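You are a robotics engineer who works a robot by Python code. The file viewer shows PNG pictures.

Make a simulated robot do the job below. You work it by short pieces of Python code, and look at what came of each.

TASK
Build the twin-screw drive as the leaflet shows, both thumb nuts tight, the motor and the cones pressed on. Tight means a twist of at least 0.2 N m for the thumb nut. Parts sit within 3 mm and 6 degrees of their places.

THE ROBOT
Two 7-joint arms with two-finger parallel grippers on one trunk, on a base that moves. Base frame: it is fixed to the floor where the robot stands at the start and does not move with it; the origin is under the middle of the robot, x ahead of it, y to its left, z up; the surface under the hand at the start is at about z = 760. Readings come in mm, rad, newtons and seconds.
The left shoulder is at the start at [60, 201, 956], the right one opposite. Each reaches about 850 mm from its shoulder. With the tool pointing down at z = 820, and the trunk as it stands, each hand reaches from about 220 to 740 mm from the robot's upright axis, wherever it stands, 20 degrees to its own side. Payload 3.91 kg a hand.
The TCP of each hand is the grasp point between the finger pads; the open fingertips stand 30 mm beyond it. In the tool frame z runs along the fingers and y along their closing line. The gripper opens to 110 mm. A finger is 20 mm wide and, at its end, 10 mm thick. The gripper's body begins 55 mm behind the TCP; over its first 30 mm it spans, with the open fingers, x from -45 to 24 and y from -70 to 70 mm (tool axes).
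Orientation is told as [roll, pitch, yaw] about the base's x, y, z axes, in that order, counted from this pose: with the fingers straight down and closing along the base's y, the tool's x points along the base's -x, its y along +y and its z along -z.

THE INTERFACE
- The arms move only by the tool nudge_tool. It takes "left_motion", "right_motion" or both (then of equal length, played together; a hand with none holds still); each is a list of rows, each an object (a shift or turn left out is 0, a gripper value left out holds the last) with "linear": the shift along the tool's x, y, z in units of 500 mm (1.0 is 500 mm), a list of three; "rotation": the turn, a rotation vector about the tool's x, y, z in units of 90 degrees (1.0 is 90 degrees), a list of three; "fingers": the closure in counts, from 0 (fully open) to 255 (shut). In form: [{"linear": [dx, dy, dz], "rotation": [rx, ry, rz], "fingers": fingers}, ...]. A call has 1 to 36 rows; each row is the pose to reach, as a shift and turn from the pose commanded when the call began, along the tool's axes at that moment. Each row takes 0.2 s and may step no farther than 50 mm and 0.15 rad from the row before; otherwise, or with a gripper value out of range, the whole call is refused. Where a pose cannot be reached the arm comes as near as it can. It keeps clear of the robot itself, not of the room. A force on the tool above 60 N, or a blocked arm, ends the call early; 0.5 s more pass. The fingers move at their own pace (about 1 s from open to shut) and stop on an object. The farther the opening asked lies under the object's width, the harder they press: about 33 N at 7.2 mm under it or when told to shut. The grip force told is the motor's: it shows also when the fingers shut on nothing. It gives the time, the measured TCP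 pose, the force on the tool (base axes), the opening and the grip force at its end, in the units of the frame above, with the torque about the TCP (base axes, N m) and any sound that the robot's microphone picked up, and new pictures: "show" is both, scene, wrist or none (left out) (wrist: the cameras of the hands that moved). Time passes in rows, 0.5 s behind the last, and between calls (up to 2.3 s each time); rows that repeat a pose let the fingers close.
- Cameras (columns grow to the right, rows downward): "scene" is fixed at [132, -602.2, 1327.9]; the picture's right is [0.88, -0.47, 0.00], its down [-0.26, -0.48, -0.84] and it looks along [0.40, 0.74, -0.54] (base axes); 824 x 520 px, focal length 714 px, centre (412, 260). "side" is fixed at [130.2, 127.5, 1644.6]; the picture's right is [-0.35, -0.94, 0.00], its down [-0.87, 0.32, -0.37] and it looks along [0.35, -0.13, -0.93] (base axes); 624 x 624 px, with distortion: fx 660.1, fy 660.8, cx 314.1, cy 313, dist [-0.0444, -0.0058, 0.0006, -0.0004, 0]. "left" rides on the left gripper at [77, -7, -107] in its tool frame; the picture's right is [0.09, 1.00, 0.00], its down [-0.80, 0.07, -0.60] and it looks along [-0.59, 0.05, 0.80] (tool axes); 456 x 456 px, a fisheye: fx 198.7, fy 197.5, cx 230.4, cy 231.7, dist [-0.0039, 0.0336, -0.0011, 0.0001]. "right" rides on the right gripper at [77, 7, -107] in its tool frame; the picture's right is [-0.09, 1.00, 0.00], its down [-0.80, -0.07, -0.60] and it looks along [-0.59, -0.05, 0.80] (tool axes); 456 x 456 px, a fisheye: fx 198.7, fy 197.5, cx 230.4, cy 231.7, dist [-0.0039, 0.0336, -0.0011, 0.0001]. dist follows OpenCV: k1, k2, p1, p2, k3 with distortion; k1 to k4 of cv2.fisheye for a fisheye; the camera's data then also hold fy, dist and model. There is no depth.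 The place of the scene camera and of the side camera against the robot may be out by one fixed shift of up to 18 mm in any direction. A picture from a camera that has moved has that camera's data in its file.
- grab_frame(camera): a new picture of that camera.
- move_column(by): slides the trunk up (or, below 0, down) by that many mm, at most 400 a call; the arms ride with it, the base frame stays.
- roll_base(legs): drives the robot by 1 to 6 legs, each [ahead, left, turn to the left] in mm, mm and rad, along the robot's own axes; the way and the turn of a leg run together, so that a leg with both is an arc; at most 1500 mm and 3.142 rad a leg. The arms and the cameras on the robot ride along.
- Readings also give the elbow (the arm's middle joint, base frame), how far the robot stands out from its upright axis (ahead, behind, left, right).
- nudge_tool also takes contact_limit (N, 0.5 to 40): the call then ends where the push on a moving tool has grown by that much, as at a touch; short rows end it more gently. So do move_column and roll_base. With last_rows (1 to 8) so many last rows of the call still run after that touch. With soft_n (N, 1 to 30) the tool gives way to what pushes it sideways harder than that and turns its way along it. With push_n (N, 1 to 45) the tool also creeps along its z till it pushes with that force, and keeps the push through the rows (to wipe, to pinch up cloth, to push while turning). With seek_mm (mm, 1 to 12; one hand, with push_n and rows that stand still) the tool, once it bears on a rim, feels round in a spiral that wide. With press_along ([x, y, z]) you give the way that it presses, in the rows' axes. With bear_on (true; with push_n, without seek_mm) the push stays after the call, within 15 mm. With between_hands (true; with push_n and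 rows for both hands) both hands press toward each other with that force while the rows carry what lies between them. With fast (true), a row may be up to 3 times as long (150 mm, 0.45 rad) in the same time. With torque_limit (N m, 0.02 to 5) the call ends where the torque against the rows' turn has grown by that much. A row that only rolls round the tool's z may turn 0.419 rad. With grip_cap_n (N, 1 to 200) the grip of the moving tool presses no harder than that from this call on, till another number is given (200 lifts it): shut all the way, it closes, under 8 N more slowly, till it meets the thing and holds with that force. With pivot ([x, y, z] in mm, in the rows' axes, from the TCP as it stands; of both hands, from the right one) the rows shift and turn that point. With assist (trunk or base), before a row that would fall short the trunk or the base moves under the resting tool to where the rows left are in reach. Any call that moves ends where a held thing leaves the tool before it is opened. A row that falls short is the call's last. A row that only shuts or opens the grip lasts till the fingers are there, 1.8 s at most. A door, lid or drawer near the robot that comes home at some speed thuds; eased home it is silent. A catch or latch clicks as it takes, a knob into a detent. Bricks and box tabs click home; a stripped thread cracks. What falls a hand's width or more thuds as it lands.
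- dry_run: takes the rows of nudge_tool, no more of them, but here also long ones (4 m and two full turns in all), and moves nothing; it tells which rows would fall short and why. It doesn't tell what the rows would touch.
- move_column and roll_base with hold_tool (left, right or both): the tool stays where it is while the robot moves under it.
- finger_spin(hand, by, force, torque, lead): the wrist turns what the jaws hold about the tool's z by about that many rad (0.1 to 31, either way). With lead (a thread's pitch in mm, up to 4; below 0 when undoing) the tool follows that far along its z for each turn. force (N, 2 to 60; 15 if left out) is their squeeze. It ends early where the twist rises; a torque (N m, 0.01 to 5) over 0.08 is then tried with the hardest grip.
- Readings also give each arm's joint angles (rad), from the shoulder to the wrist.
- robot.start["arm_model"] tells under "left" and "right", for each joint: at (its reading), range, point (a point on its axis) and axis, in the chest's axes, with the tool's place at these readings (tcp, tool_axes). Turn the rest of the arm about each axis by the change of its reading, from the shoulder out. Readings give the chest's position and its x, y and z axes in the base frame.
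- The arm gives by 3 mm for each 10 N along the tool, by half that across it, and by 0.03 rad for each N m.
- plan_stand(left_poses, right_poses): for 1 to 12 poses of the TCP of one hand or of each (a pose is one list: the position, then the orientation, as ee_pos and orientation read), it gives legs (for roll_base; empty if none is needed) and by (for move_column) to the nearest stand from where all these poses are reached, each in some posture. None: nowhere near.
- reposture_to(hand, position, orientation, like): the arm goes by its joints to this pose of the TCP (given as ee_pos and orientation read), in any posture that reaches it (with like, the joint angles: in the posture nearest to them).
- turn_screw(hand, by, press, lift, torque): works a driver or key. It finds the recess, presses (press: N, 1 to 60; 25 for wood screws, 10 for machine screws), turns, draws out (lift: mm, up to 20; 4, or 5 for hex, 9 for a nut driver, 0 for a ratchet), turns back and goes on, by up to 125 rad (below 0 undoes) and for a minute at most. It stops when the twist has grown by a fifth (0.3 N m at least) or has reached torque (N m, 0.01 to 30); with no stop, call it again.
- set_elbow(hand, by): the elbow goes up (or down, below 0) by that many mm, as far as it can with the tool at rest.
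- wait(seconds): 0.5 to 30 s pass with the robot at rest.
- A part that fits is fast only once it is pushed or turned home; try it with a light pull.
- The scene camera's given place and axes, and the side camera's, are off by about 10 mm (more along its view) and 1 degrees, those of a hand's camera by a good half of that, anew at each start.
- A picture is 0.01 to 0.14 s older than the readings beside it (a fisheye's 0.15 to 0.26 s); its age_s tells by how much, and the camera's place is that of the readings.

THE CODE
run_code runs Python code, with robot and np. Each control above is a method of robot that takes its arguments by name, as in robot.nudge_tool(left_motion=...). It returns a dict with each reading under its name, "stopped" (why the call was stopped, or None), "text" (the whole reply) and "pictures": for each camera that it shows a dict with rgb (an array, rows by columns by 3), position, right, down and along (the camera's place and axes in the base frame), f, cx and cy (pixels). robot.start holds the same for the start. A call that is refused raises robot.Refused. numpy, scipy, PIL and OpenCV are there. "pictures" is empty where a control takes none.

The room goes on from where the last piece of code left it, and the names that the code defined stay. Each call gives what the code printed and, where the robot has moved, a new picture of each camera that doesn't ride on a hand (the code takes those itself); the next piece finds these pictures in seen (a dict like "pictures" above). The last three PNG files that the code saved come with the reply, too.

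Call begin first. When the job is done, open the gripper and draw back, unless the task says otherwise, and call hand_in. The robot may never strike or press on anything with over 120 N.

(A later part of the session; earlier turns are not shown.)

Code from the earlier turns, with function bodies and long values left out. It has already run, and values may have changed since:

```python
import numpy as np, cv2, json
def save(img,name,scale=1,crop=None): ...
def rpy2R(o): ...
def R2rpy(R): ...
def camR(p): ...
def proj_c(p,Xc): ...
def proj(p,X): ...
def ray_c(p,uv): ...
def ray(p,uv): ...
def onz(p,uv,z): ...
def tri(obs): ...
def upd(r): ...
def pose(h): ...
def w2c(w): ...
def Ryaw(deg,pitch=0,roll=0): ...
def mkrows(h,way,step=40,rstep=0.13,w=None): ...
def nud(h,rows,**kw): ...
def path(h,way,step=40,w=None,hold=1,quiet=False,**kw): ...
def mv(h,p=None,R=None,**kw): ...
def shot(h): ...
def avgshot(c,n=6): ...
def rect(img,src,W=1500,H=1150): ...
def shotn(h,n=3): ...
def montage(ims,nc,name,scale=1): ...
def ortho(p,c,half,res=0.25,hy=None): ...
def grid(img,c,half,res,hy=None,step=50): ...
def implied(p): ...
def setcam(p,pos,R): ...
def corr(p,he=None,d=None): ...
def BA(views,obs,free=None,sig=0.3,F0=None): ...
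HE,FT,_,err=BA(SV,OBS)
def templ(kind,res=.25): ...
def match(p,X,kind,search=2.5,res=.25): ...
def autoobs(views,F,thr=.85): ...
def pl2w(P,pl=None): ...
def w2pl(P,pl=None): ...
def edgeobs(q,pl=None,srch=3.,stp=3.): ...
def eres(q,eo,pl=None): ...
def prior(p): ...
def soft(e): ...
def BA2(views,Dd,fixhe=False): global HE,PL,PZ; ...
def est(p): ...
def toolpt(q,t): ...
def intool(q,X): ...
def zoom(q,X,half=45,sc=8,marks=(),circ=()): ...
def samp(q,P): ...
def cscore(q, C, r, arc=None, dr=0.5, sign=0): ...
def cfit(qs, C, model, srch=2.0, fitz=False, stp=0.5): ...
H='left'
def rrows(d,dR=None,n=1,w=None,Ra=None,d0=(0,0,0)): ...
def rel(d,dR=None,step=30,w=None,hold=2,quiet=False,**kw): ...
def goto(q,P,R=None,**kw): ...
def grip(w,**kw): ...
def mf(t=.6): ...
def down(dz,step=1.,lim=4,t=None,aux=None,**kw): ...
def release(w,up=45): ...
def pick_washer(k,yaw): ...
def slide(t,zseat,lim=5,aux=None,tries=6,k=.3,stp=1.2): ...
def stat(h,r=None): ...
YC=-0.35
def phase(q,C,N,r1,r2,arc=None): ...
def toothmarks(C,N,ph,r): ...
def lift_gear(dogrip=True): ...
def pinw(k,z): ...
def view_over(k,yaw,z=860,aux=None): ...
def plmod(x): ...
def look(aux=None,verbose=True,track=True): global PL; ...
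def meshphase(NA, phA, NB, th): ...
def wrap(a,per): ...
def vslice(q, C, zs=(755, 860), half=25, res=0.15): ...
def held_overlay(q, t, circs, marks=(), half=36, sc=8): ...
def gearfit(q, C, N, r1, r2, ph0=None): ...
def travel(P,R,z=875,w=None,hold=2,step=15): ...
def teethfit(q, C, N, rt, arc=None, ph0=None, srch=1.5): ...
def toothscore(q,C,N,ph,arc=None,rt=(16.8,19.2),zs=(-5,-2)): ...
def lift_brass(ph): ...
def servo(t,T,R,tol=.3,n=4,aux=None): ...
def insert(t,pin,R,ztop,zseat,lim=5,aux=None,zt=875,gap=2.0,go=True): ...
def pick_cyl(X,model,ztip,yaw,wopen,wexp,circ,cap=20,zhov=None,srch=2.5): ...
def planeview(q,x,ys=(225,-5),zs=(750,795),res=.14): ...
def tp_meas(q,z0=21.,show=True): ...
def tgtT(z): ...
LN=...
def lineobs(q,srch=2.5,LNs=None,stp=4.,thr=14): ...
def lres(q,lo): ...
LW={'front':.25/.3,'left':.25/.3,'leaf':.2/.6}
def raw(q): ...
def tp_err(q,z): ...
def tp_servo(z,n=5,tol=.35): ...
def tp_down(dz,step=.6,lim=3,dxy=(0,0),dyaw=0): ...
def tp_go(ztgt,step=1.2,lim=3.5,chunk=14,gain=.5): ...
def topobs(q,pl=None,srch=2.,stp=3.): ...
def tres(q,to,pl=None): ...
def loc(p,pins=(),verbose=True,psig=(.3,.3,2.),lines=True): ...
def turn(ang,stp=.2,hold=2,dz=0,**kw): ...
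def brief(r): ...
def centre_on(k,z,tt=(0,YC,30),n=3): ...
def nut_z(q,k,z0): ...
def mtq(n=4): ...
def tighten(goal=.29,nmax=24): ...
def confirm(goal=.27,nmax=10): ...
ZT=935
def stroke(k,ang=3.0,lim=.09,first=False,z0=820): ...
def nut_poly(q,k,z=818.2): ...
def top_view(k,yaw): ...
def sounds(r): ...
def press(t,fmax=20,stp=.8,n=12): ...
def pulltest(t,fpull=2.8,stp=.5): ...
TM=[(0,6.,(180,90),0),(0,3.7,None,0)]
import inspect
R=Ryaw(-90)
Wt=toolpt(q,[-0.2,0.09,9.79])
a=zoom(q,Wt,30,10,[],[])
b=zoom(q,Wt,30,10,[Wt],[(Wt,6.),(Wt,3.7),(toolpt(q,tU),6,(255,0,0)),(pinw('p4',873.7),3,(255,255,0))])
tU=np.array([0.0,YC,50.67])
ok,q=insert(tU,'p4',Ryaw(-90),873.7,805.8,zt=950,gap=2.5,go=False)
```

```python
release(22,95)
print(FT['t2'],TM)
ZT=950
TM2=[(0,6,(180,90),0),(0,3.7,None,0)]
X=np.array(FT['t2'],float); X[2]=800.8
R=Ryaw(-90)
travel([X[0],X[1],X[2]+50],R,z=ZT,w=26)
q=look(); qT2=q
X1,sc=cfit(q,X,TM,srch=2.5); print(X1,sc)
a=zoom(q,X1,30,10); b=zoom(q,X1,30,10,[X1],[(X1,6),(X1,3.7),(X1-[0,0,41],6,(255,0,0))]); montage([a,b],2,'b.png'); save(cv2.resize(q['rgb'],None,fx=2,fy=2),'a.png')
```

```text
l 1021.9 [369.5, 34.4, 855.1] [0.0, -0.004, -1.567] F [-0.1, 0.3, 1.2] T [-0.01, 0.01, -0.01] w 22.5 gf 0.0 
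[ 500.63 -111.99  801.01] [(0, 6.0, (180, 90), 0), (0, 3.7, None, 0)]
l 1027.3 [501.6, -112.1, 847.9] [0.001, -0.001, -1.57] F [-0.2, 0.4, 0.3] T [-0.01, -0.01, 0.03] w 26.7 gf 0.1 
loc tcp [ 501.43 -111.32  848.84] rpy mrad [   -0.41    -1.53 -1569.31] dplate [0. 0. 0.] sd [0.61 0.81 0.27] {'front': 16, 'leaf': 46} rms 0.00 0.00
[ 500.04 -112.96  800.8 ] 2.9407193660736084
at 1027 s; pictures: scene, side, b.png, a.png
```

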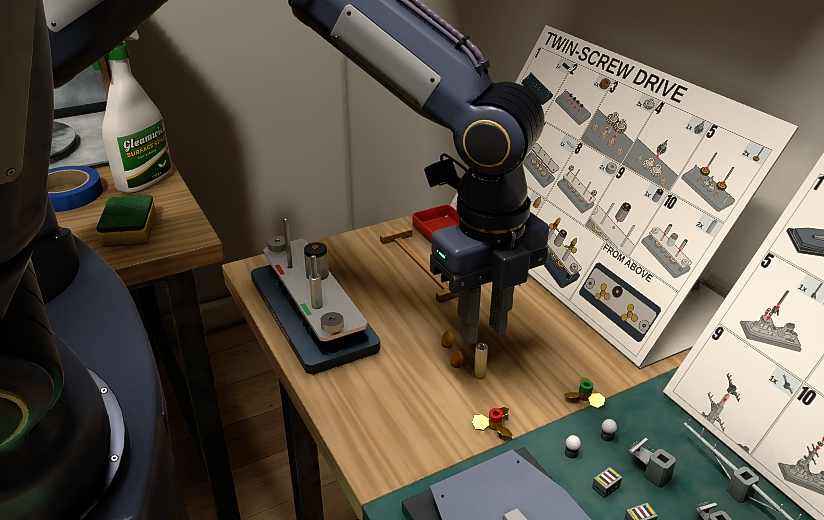

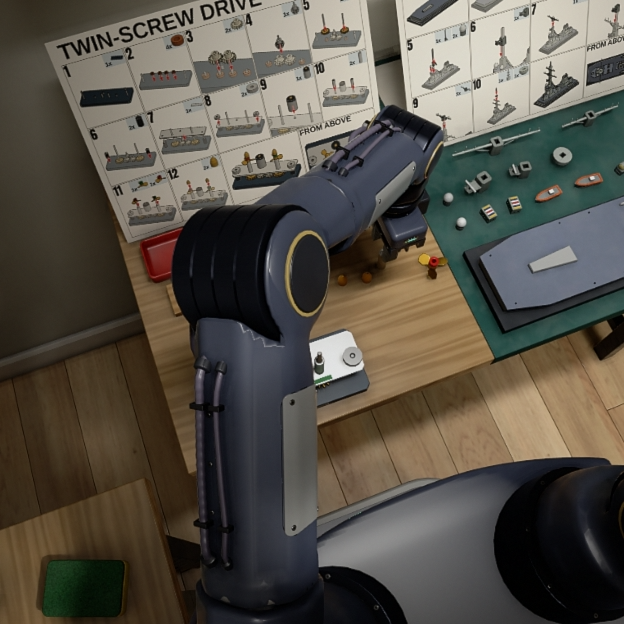

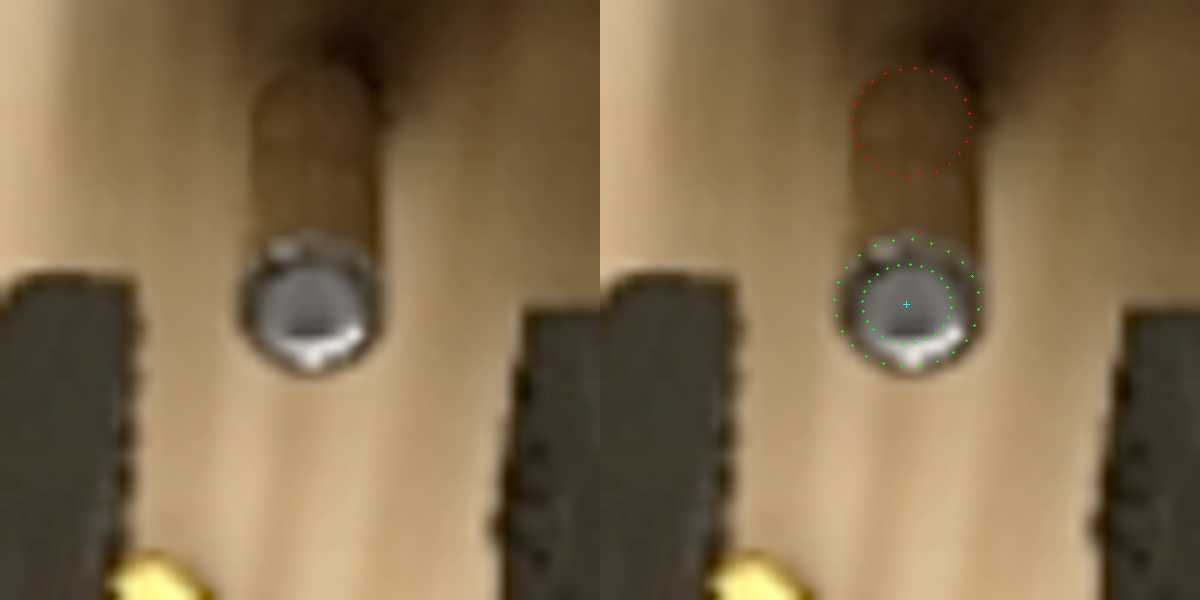

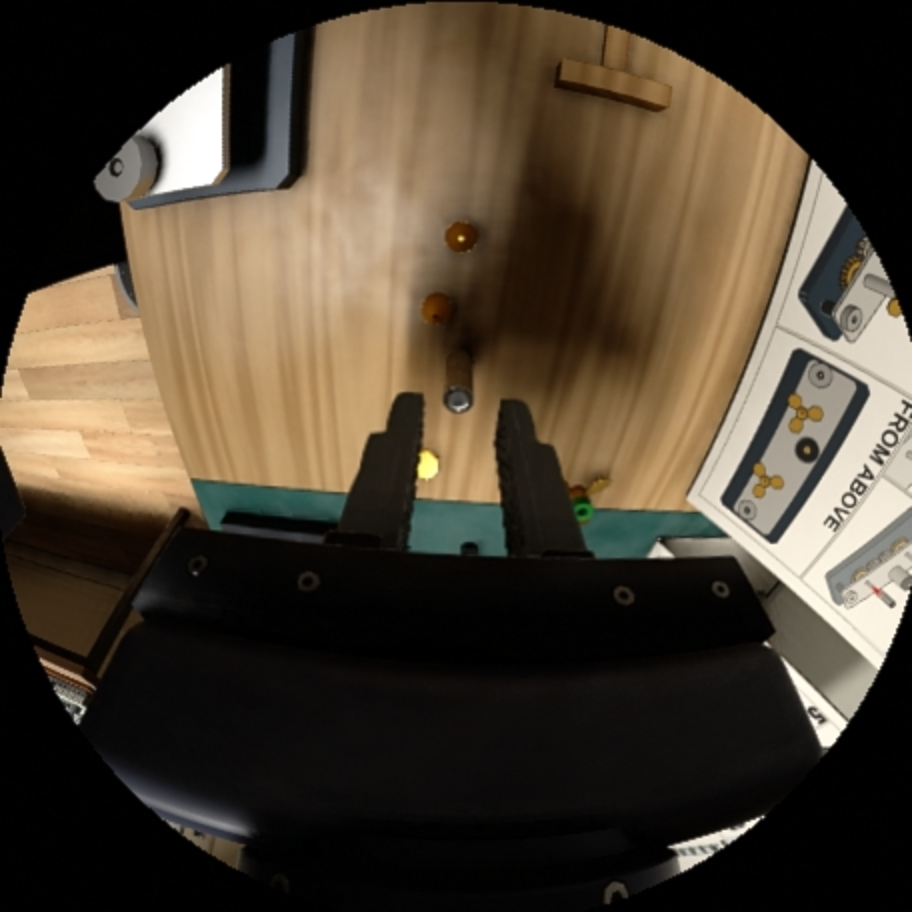

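```python
X1=X1+[0.4,0,0]
r=goto(q,X1*[1,1,0]+[0,0,810.5]-R@[0,YC,0],R,step=8,contact_limit=3)
q=look(); 
TM3=[(0,6.2,None,0)]
X2,sc=cfit(q,X1,TM3,srch=1.5); print(X2,intool(q,X2),sc)
a=zoom(q,X2,30,10); b=zoom(q,X2,30,10,[X2],[(X2,6.2),(X2-[0,0,41],6,(255,0,0))]); montage([a,b],2,'b.png')
```

```text
l 1029.5 [500.9, -113.3, 812.6] [0.0, 0.008, -1.579] F [-0.1, -0.3, 0.4] T [-0.01, -0.01, 0.0] w 26.7 gf 0.0 
loc tcp [ 500.69 -112.7   811.54] rpy mrad [    1.02     7.39 -1578.6 ] dplate [0. 0. 0.] sd [0.64 0.81 0.31] {'front': 4, 'leaf': 39} rms 0.00 0.00
[ 500.98 -113.28  800.8 ] [-0.66  0.28 10.74] 2.097323417663574
at 1030 s; pictures: scene, side, b.png
```

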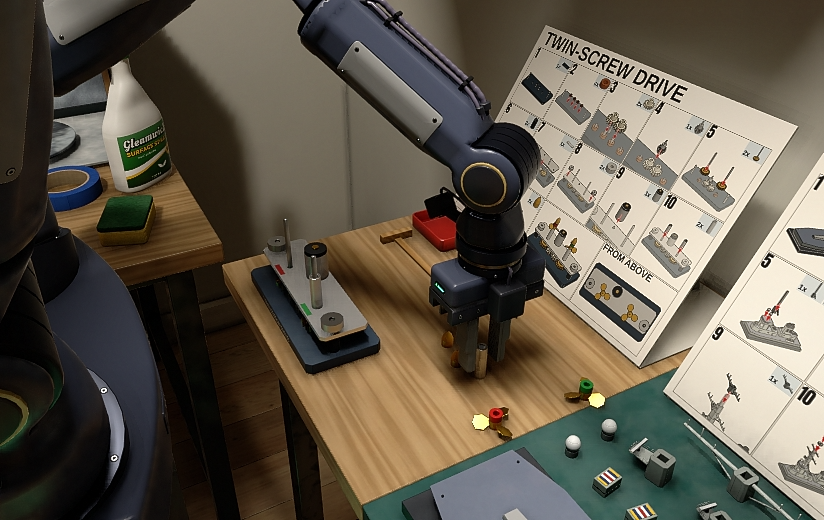

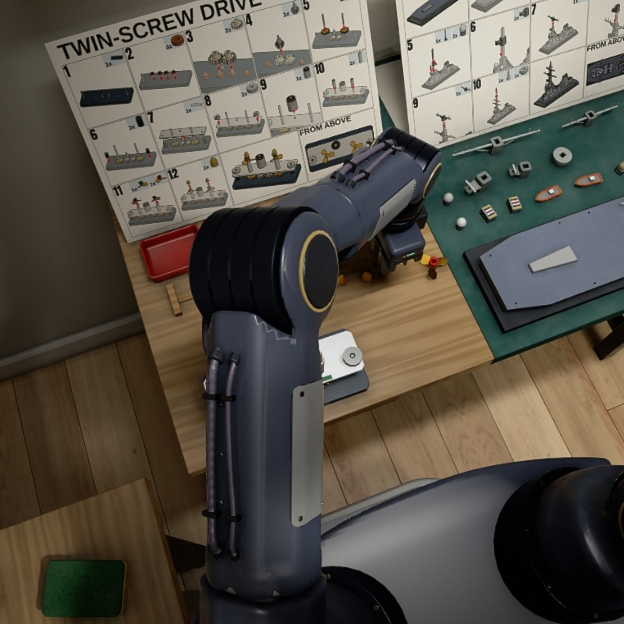

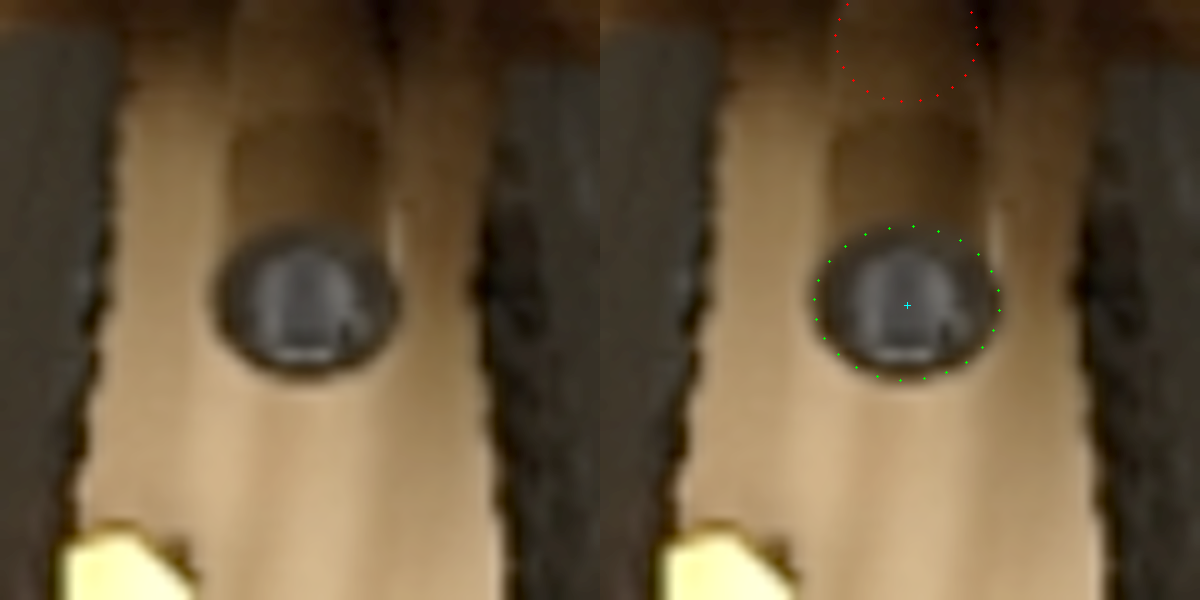

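```python
r=grip(0,grip_cap_n=20); assert abs(r['left_width']-11.5)<1.5
q=look(); zb=q['ip'][2]-759.8
X3,sc=cfit(q,X2,[(0,6.2,(180,70),0),(0,6.2,(0,50),0)],srch=1.); t0=intool(q,X3); print(t0,sc,zb)
a=zoom(q,X3,30,10,[X3],[(X3,6.2)])
tb=intool(q,X3*[1,1,0]+[0,0,759.8]); print('bottom in tool',tb)
rel([0,0,12],step=6,hold=0,quiet=True)
tU2=np.array([tb[0],YC,zb]); R=Ryaw(90)
travel(pinw('p1',873.7)+[0,0,12]-R@tU2,R,z=950)
q=look(); Wt=toolpt(q,t0); b=zoom(q,Wt,30,10,[Wt],[(Wt,6.2)])
montage([a,b],2,'b.png'); save(cv2.resize(q['rgb'],None,fx=2,fy=2),'a.png')
```

```text
l 1030.7 [501.0, -113.6, 813.1] [0.006, 0.007, -1.575] F [0.7, 0.0, -0.2] T [-0.01, 0.01, 0.02] w 11.5 gf 19.6 
loc tcp [ 500.72 -112.77  812.01] rpy mrad [    6.21     6.78 -1576.96] dplate [0. 0. 0.] sd [0.64 0.81 0.32] {'front': 3, 'leaf': 40} rms 0.00 0.00
[-0.11 -0.03 11.21] 1.1120349963506062 52.208234048451914
bottom in tool [-0.39 -0.28 52.21]
l 1039.8 [372.4, 127.6, 936.5] [0.002, 0.0, 1.567] F [-0.4, 0.3, -0.4] T [0.01, 0.01, -0.02] w 11.5 gf 19.6 
loc tcp [371.94 127.3  936.91] rpy mrad [   2.75   -0.47 1567.29] dplate [ 0.17  0.05 -0.2 ] sd [0.16 0.25 0.2 ] {'xf': 44, 'xb': 45, 'yr': 2, 'front': 66, 'left': 53, 'leaf': 20, 'tb': 8, 'tl': 1, 'tr': 7} rms 0.15 0.14
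at 1040 s; pictures: scene, side, b.png, a.png
```

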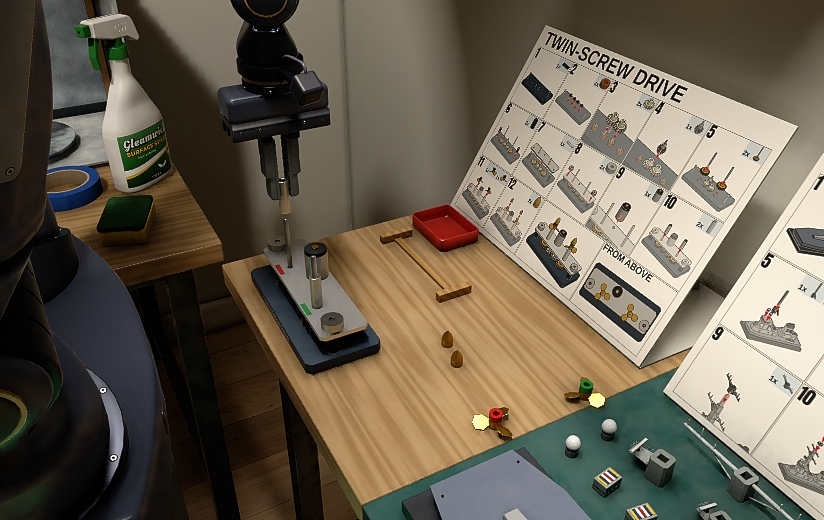

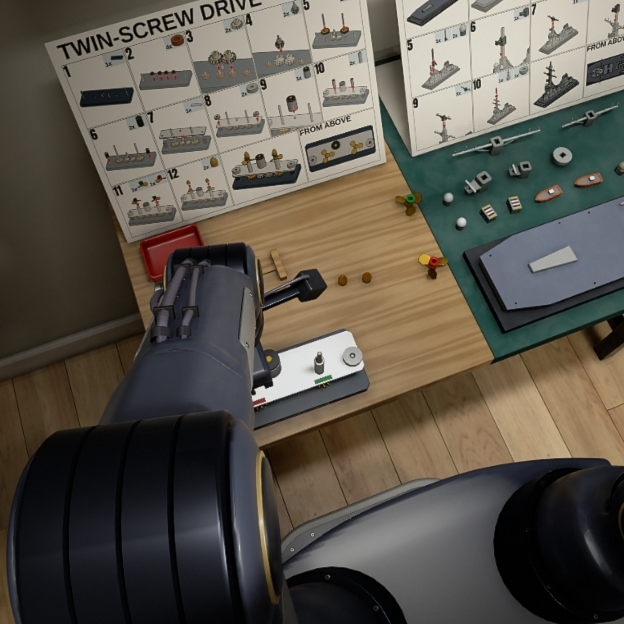

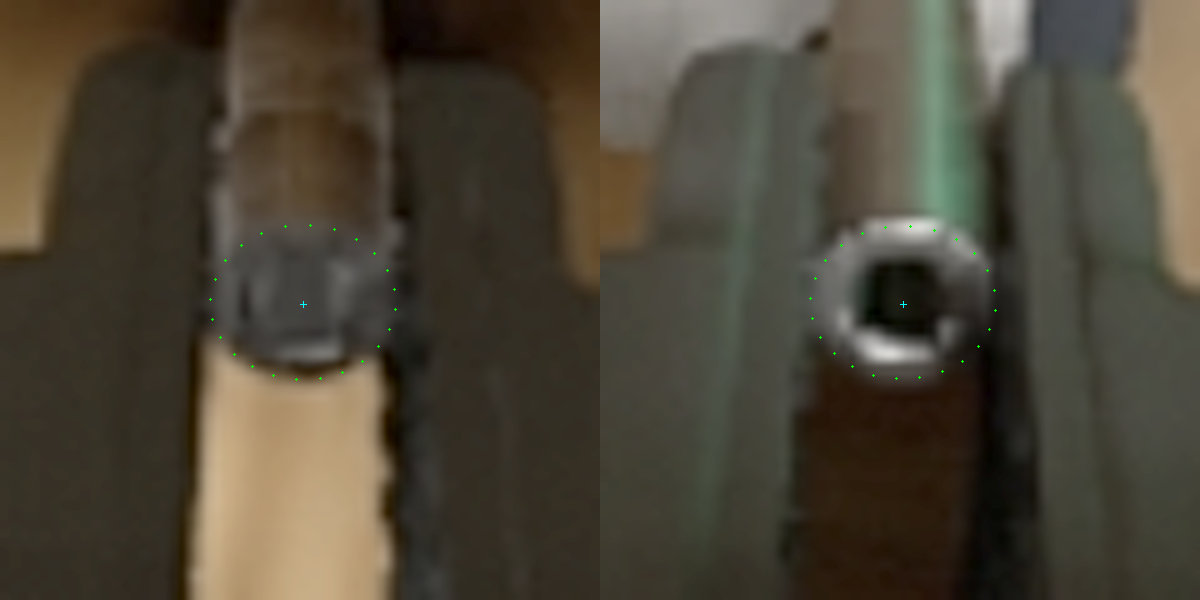

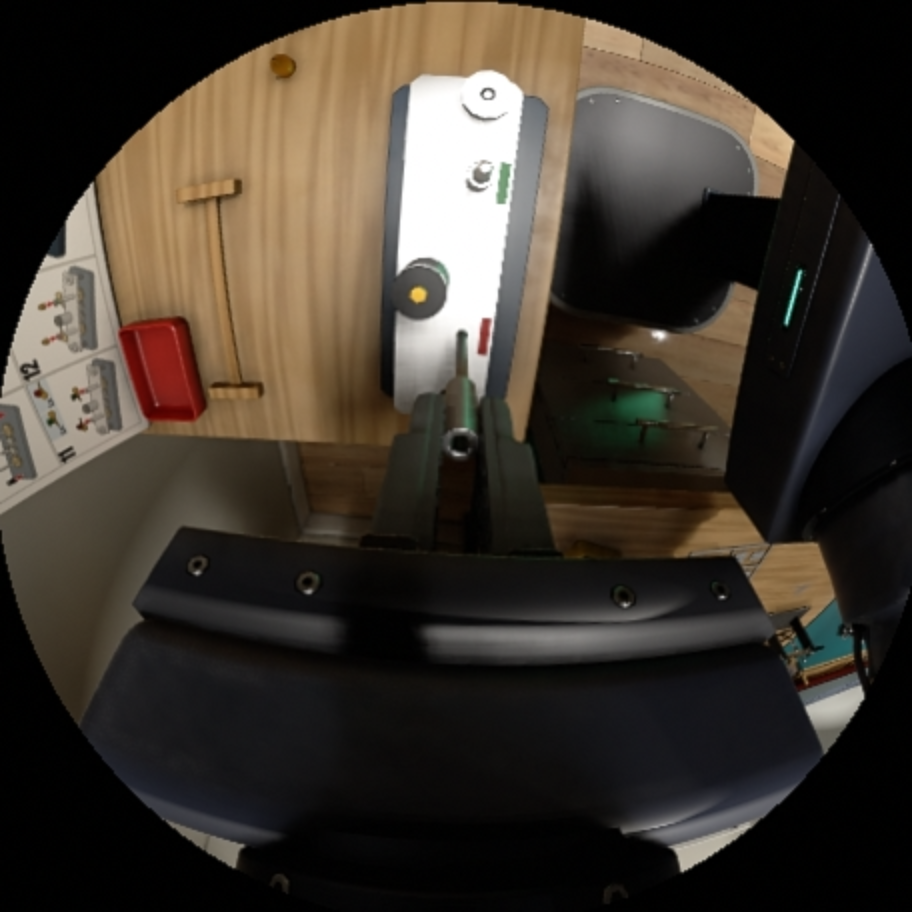

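```python
tU2=np.array([0.0,YC,zb])
ok,q=insert(tU2,'p1',Ryaw(90),873.7,805.8,zt=950,gap=2.5,go=False)
print(ok); save(cv2.resize(q['rgb'],None,fx=2,fy=2),'a.png')
```

```text
servo err [-0.58 -0.14 -8.45] rot mrad [-0.53 -2.74  3.37] sd [0.16 0.25 0.21]
 servo err [ 0.3  -0.49 -0.9 ] rot mrad [-0.27 -2.55  3.87] sd [0.15 0.24 0.2 ]
 servo err [-0.01 -0.32  0.48] rot mrad [-0.66 -2.25  4.54] sd [0.15 0.25 0.19]
 ->tcp [371.07 127.94 920.3 ] F [-0.21  0.32  0.13] T [-0.01, 0.02, 0.03] w 11.5 pt(plate) [ -0.2   46.77 868.09]
 .. [ -0.66  46.09 847.89] F [0.2  0.37 0.36] 
 .. [ -0.36  46.13 827.3 ] F [-0.02  0.21 -0.08] 
 .. [ -0.75  46.16 809.01] F [ 0.37  0.03 -0.3 ] 
 .. [ -0.5   46.81 804.74] F [ 0.1  -0.23  0.06] 
l 1061.8 [370.4, 129.5, 857.5] [0.002, 0.0, 1.567] F [0.2, 0.7, 1.2] T [-0.01, 0.01, 0.0] w 11.5 gf 19.5 stopped in row 3 (left hand): the force on the tool changed by as much as was asked
 .. [ -0.45  46.73 804.65] F [0.33 0.07 1.97] stopped
True
at 1062 s; pictures: scene, side, a.png
```

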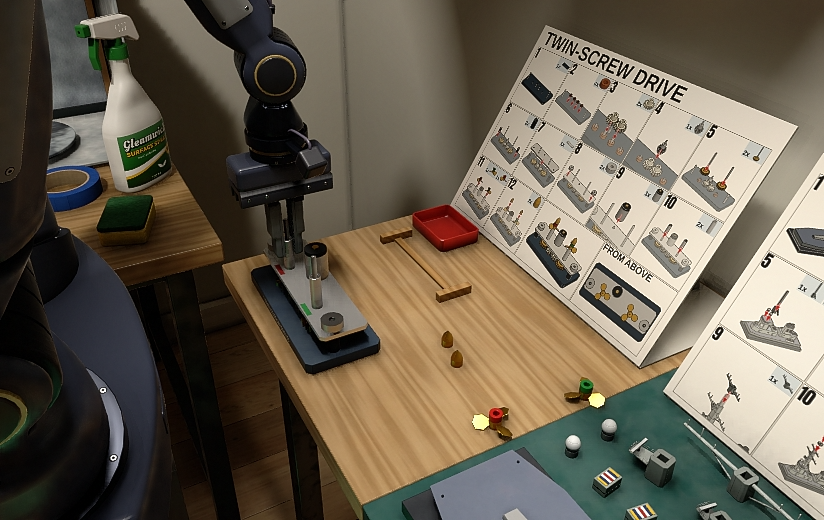

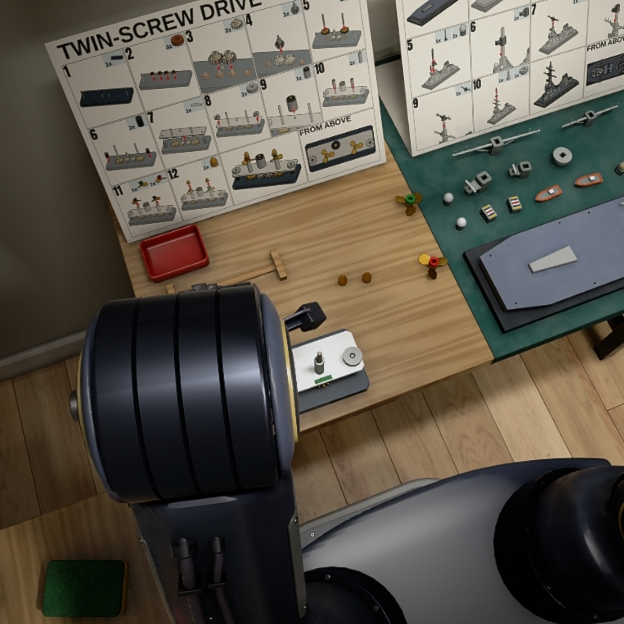

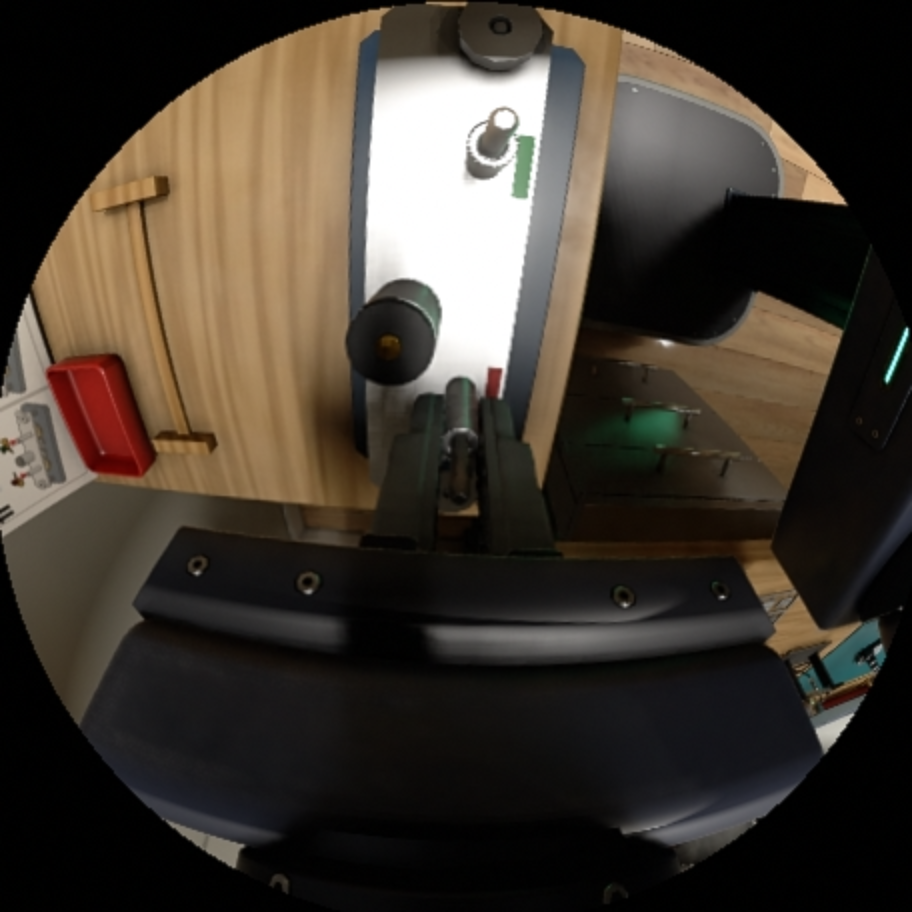

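```python
release(22,95)
PV=[]
travel([474,-182,860],Ryaw(-90),z=950,w=45)
q=look(); PV.append(q)
a=zoom(q,[474,-182,770],40,8)
travel([474,-182,860],Ryaw(0),z=860)
q=look(); PV.append(q)
b=zoom(q,[474,-182,770],40,8)
montage([a,b],2,'b.png'); save(cv2.resize(q['rgb'],None,fx=2,fy=2),'a.png')
```

```text
l 1063.3 [370.3, 129.4, 857.6] [0.002, -0.002, 1.567] F [-0.5, -0.2, 0.3] T [0.01, 0.02, -0.04] w 22.4 gf 0.0 
l 1073.4 [475.5, -182.3, 860.9] [0.003, -0.003, -1.565] F [-0.2, -0.1, 0.1] T [-0.01, 0.0, -0.01] w 45.3 gf 0.1 
loc tcp [ 474.69 -181.31  861.21] rpy mrad [    1.59    -2.48 -1563.87] dplate [0. 0. 0.] sd [0.72 0.79 0.33] {'front': 23, 'leaf': 28} rms 0.00 0.00
l 1077.2 [474.1, -181.1, 859.7] [-0.006, -0.002, -0.004] F [-0.4, -0.7, 0.5] T [0.0, -0.02, 0.01] w 45.3 gf 0.0 
loc tcp [ 474.   -181.23  858.65] rpy mrad [-7.24 -2.61 -4.92] dplate [ 0.15 -0.    1.55] sd [0.33 0.75 0.46] {'xb': 42, 'front': 21, 'left': 3} rms 0.10 0.00
at 1077 s; pictures: scene, side, b.png, a.png
```

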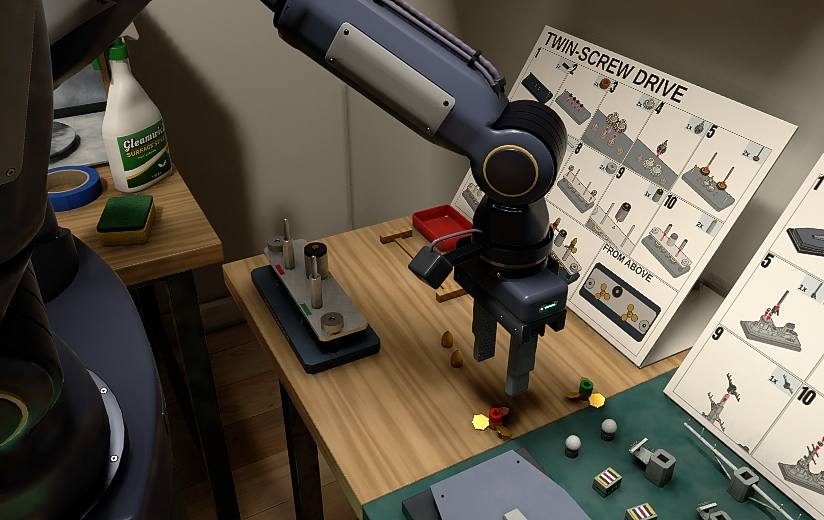

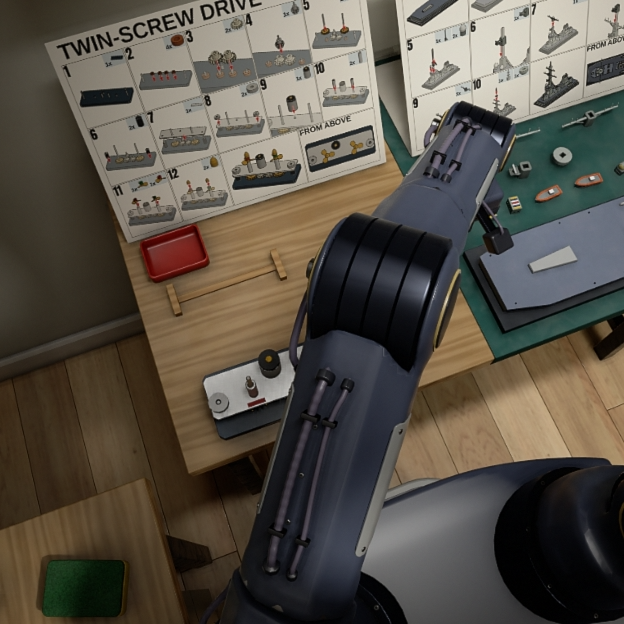

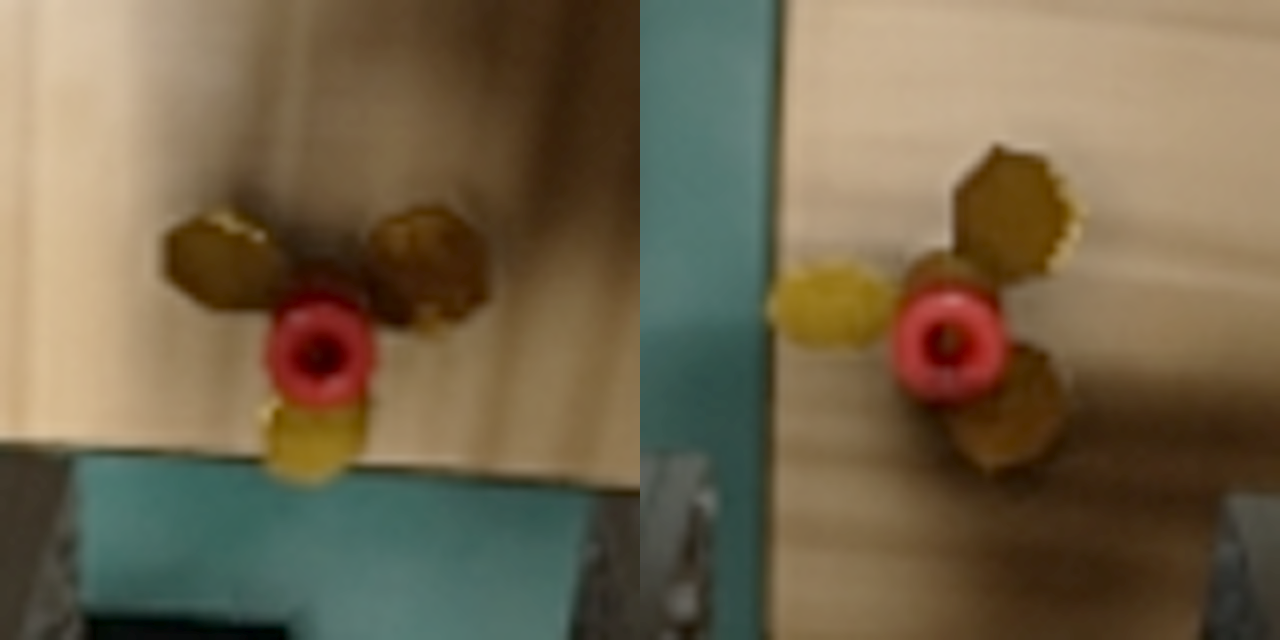

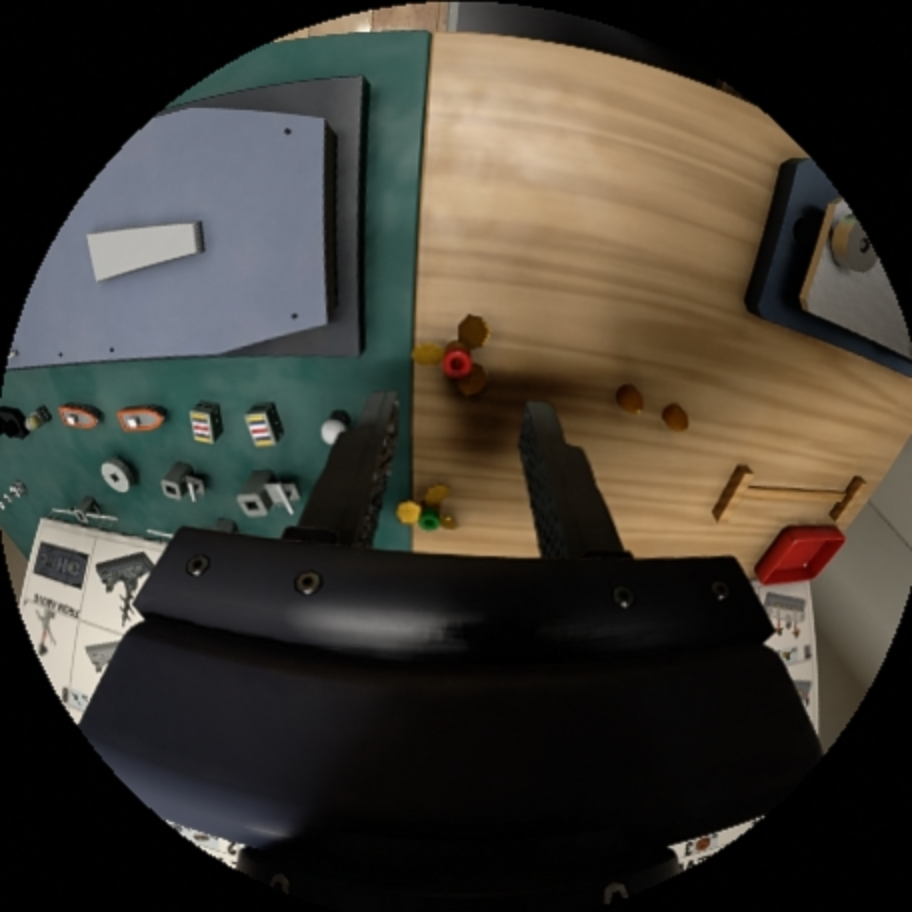

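```python
best=[]
for rr in np.arange(6,8.6,.25):
    C,sc=cfit(PV,[474,-182,779],[(0,rr,(180,100),0),(0,3.5,None,0)],srch=2,fitz=True); print(rr,C,round(sc,3)); best.append((sc,rr,C))
sc,rr,CR=max(best,key=lambda b:b[0])
ims=[zoom(q,CR,30,9,[CR],[(CR,rr),(CR,3.5),(CR*[1,1,0]+[0,0,759.8],6,(0,255,255))]) for q in PV]
ims+=[grid(ortho(q,[CR[0],CR[1],764],32,.12),[CR[0],CR[1],764],32,.12,step=10) for q in PV]
montage([cv2.resize(i,(540,540)) for i in ims],2,'b.png')
ims=[vslice(q,CR,(752,795),32,.12) for q in PV]; montage(ims,2,'a.png')
```

```text
6.0 [ 473.32 -183.52  777.59] 2.361
6.25 [ 473.42 -183.52  777.31] 2.409
6.5 [ 473.49 -183.61  777.24] 2.451
6.75 [ 473.53 -183.67  776.99] 2.482
7.0 [ 473.54 -183.69  776.84] 2.494
7.25 [ 473.53 -183.66  776.75] 2.49
7.5 [ 473.57 -183.73  776.48] 2.465
7.75 [ 473.6  -183.72  776.43] 2.431
8.0 [ 473.65 -183.69  776.24] 2.384
8.25 [ 473.68 -183.71  776.11] 2.328
8.5 [ 473.8  -183.73  775.75] 2.267
at 1077 s; pictures: b.png, a.png
```

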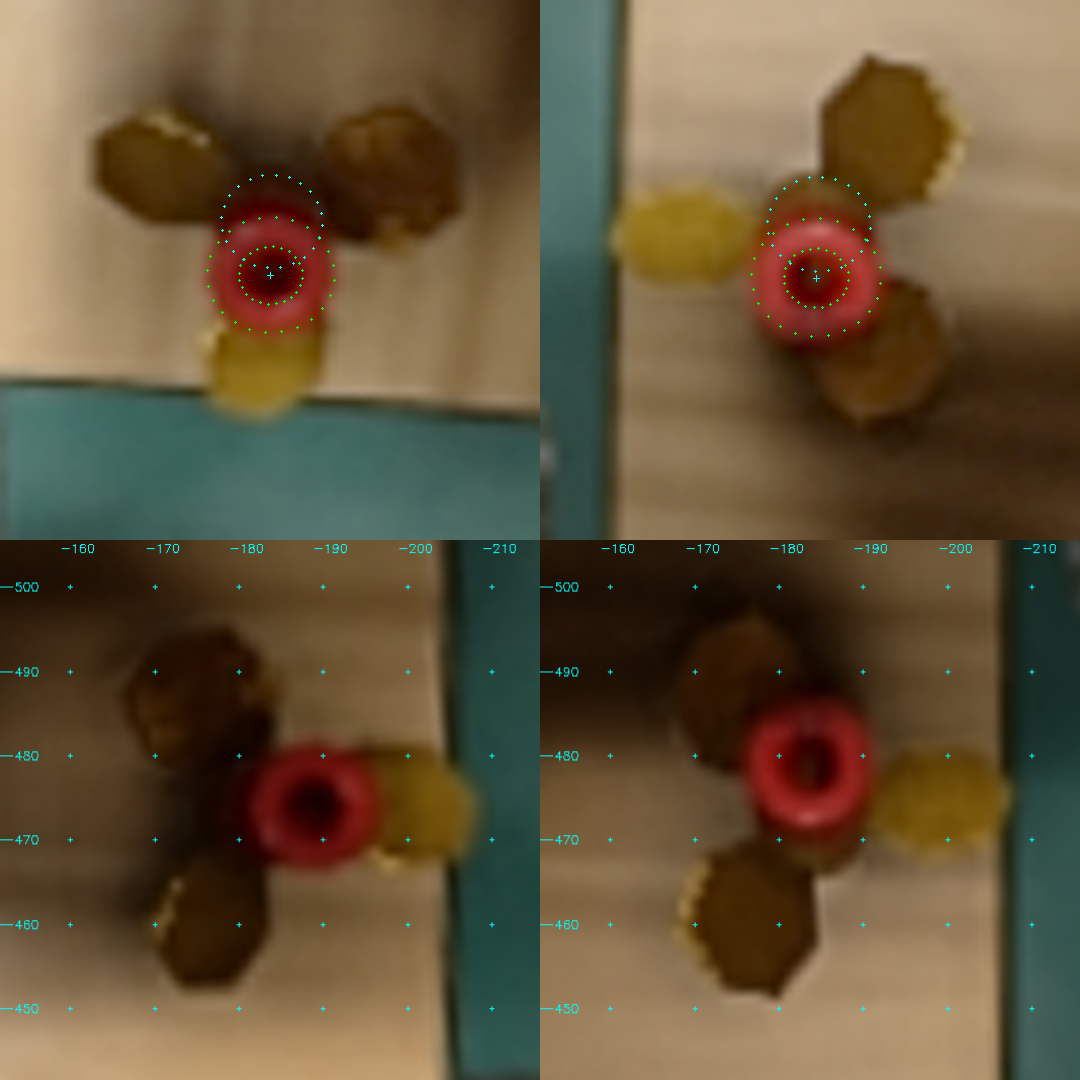

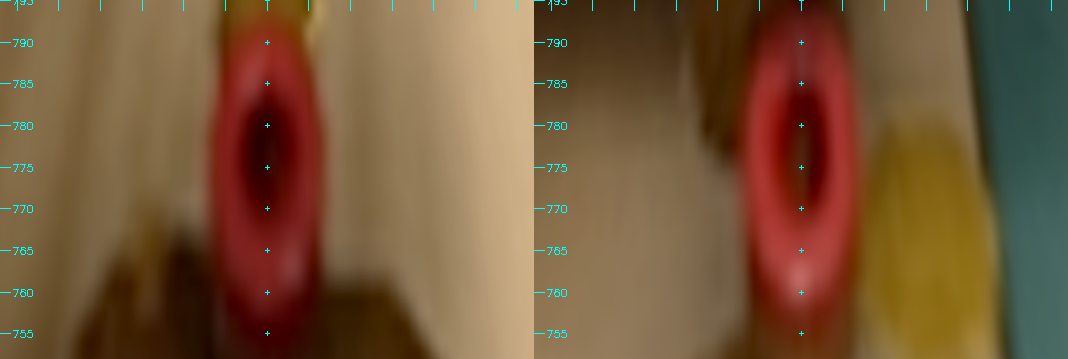

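```python
travel([450,-60,960],Ryaw(0),z=900)
sc_=avgshot('scene'); im=sc_['rgb'] if isinstance(sc_,dict) else sc_
def crop(im,x0,y0,x1,y1,s): return cv2.resize(im[y0:y1,x0:x1],None,fx=s,fy=s,interpolation=cv2.INTER_CUBIC)
montage([crop(im,465,395,525,450,10),crop(im,555,365,615,420,10)],2,'a.png')
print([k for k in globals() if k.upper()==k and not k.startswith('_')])
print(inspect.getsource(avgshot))
```

```text
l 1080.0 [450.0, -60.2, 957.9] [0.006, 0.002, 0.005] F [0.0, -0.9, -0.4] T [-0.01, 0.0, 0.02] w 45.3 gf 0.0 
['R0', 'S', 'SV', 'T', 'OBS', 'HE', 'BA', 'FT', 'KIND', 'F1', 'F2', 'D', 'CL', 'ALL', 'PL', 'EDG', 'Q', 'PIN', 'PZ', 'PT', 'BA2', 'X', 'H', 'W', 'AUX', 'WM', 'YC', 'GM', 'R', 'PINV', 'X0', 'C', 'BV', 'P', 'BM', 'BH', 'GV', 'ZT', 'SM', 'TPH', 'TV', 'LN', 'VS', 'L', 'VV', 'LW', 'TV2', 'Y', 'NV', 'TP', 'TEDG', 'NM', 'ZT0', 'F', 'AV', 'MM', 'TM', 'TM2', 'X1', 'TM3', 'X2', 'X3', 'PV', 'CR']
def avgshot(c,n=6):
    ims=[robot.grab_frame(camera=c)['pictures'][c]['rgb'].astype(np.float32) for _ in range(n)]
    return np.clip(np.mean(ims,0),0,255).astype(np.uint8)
at 1080 s; pictures: scene, side, a.png
```

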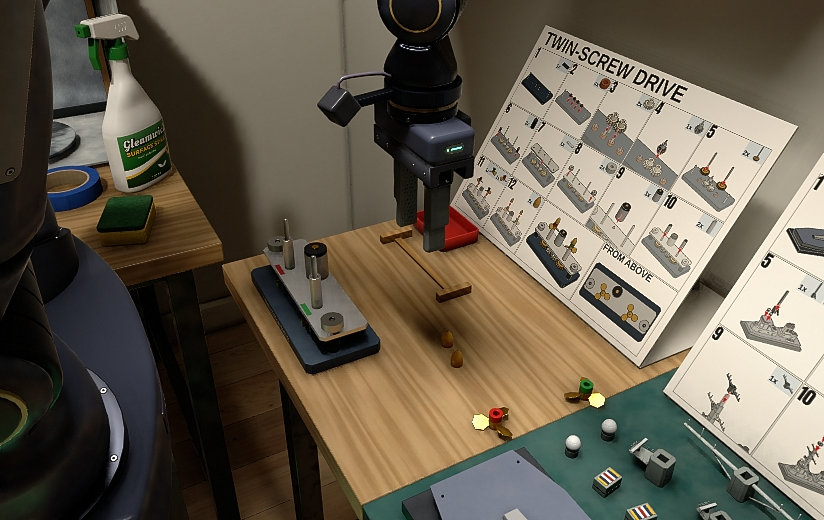

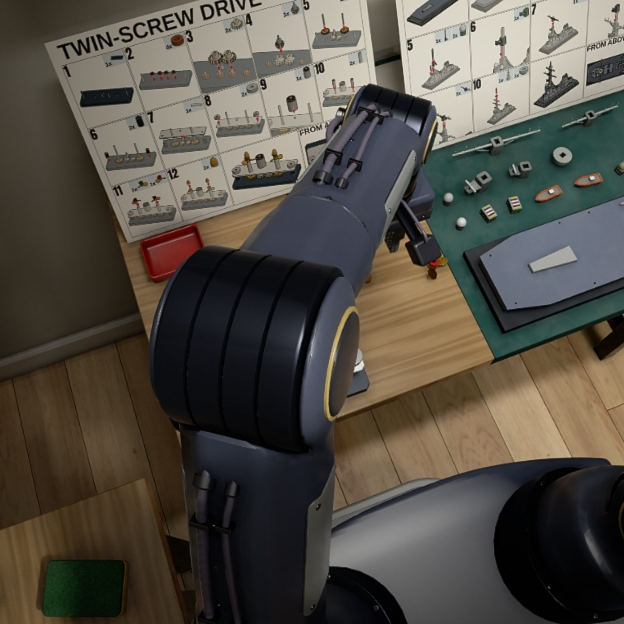

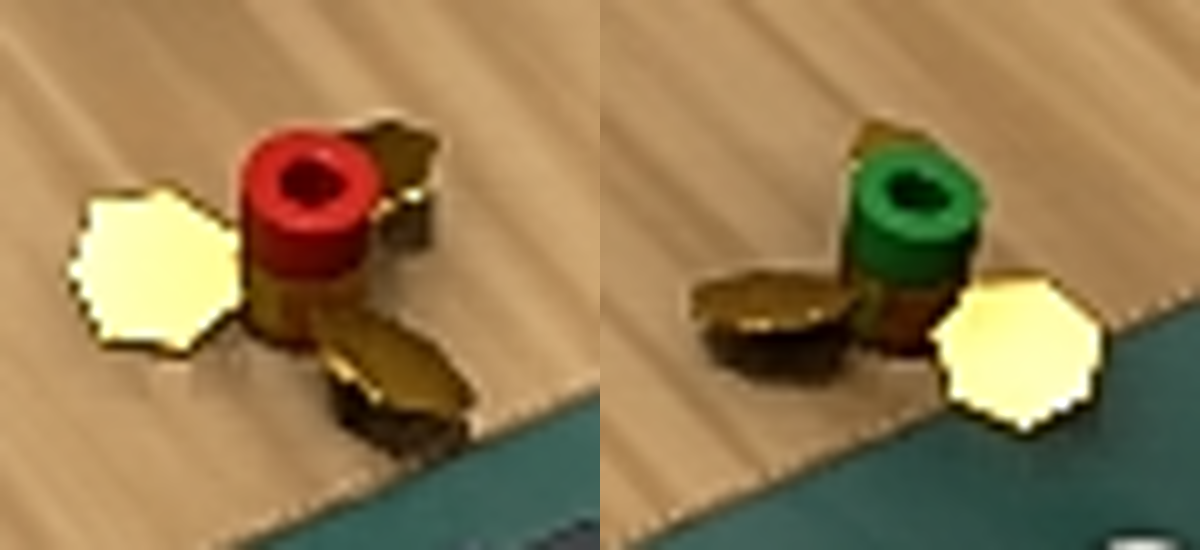

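```python
im=avgshot('scene',8)
a=crop(im,570,235,680,350,8); b=crop(im,455,150,600,295,6)
save(a,'a.png'); save(b,'b.png')
save(crop(qT2['rgb'],350,160,450,285,8),'c.png')
print(type(LN),LN if not isinstance(LN,(dict,list)) else '', type(LW), LW if not isinstance(LW,(dict,list)) else '')
```

```text
<class 'dict'>  <class 'dict'>
at 1080 s; pictures: a.png, b.png, c.png
```

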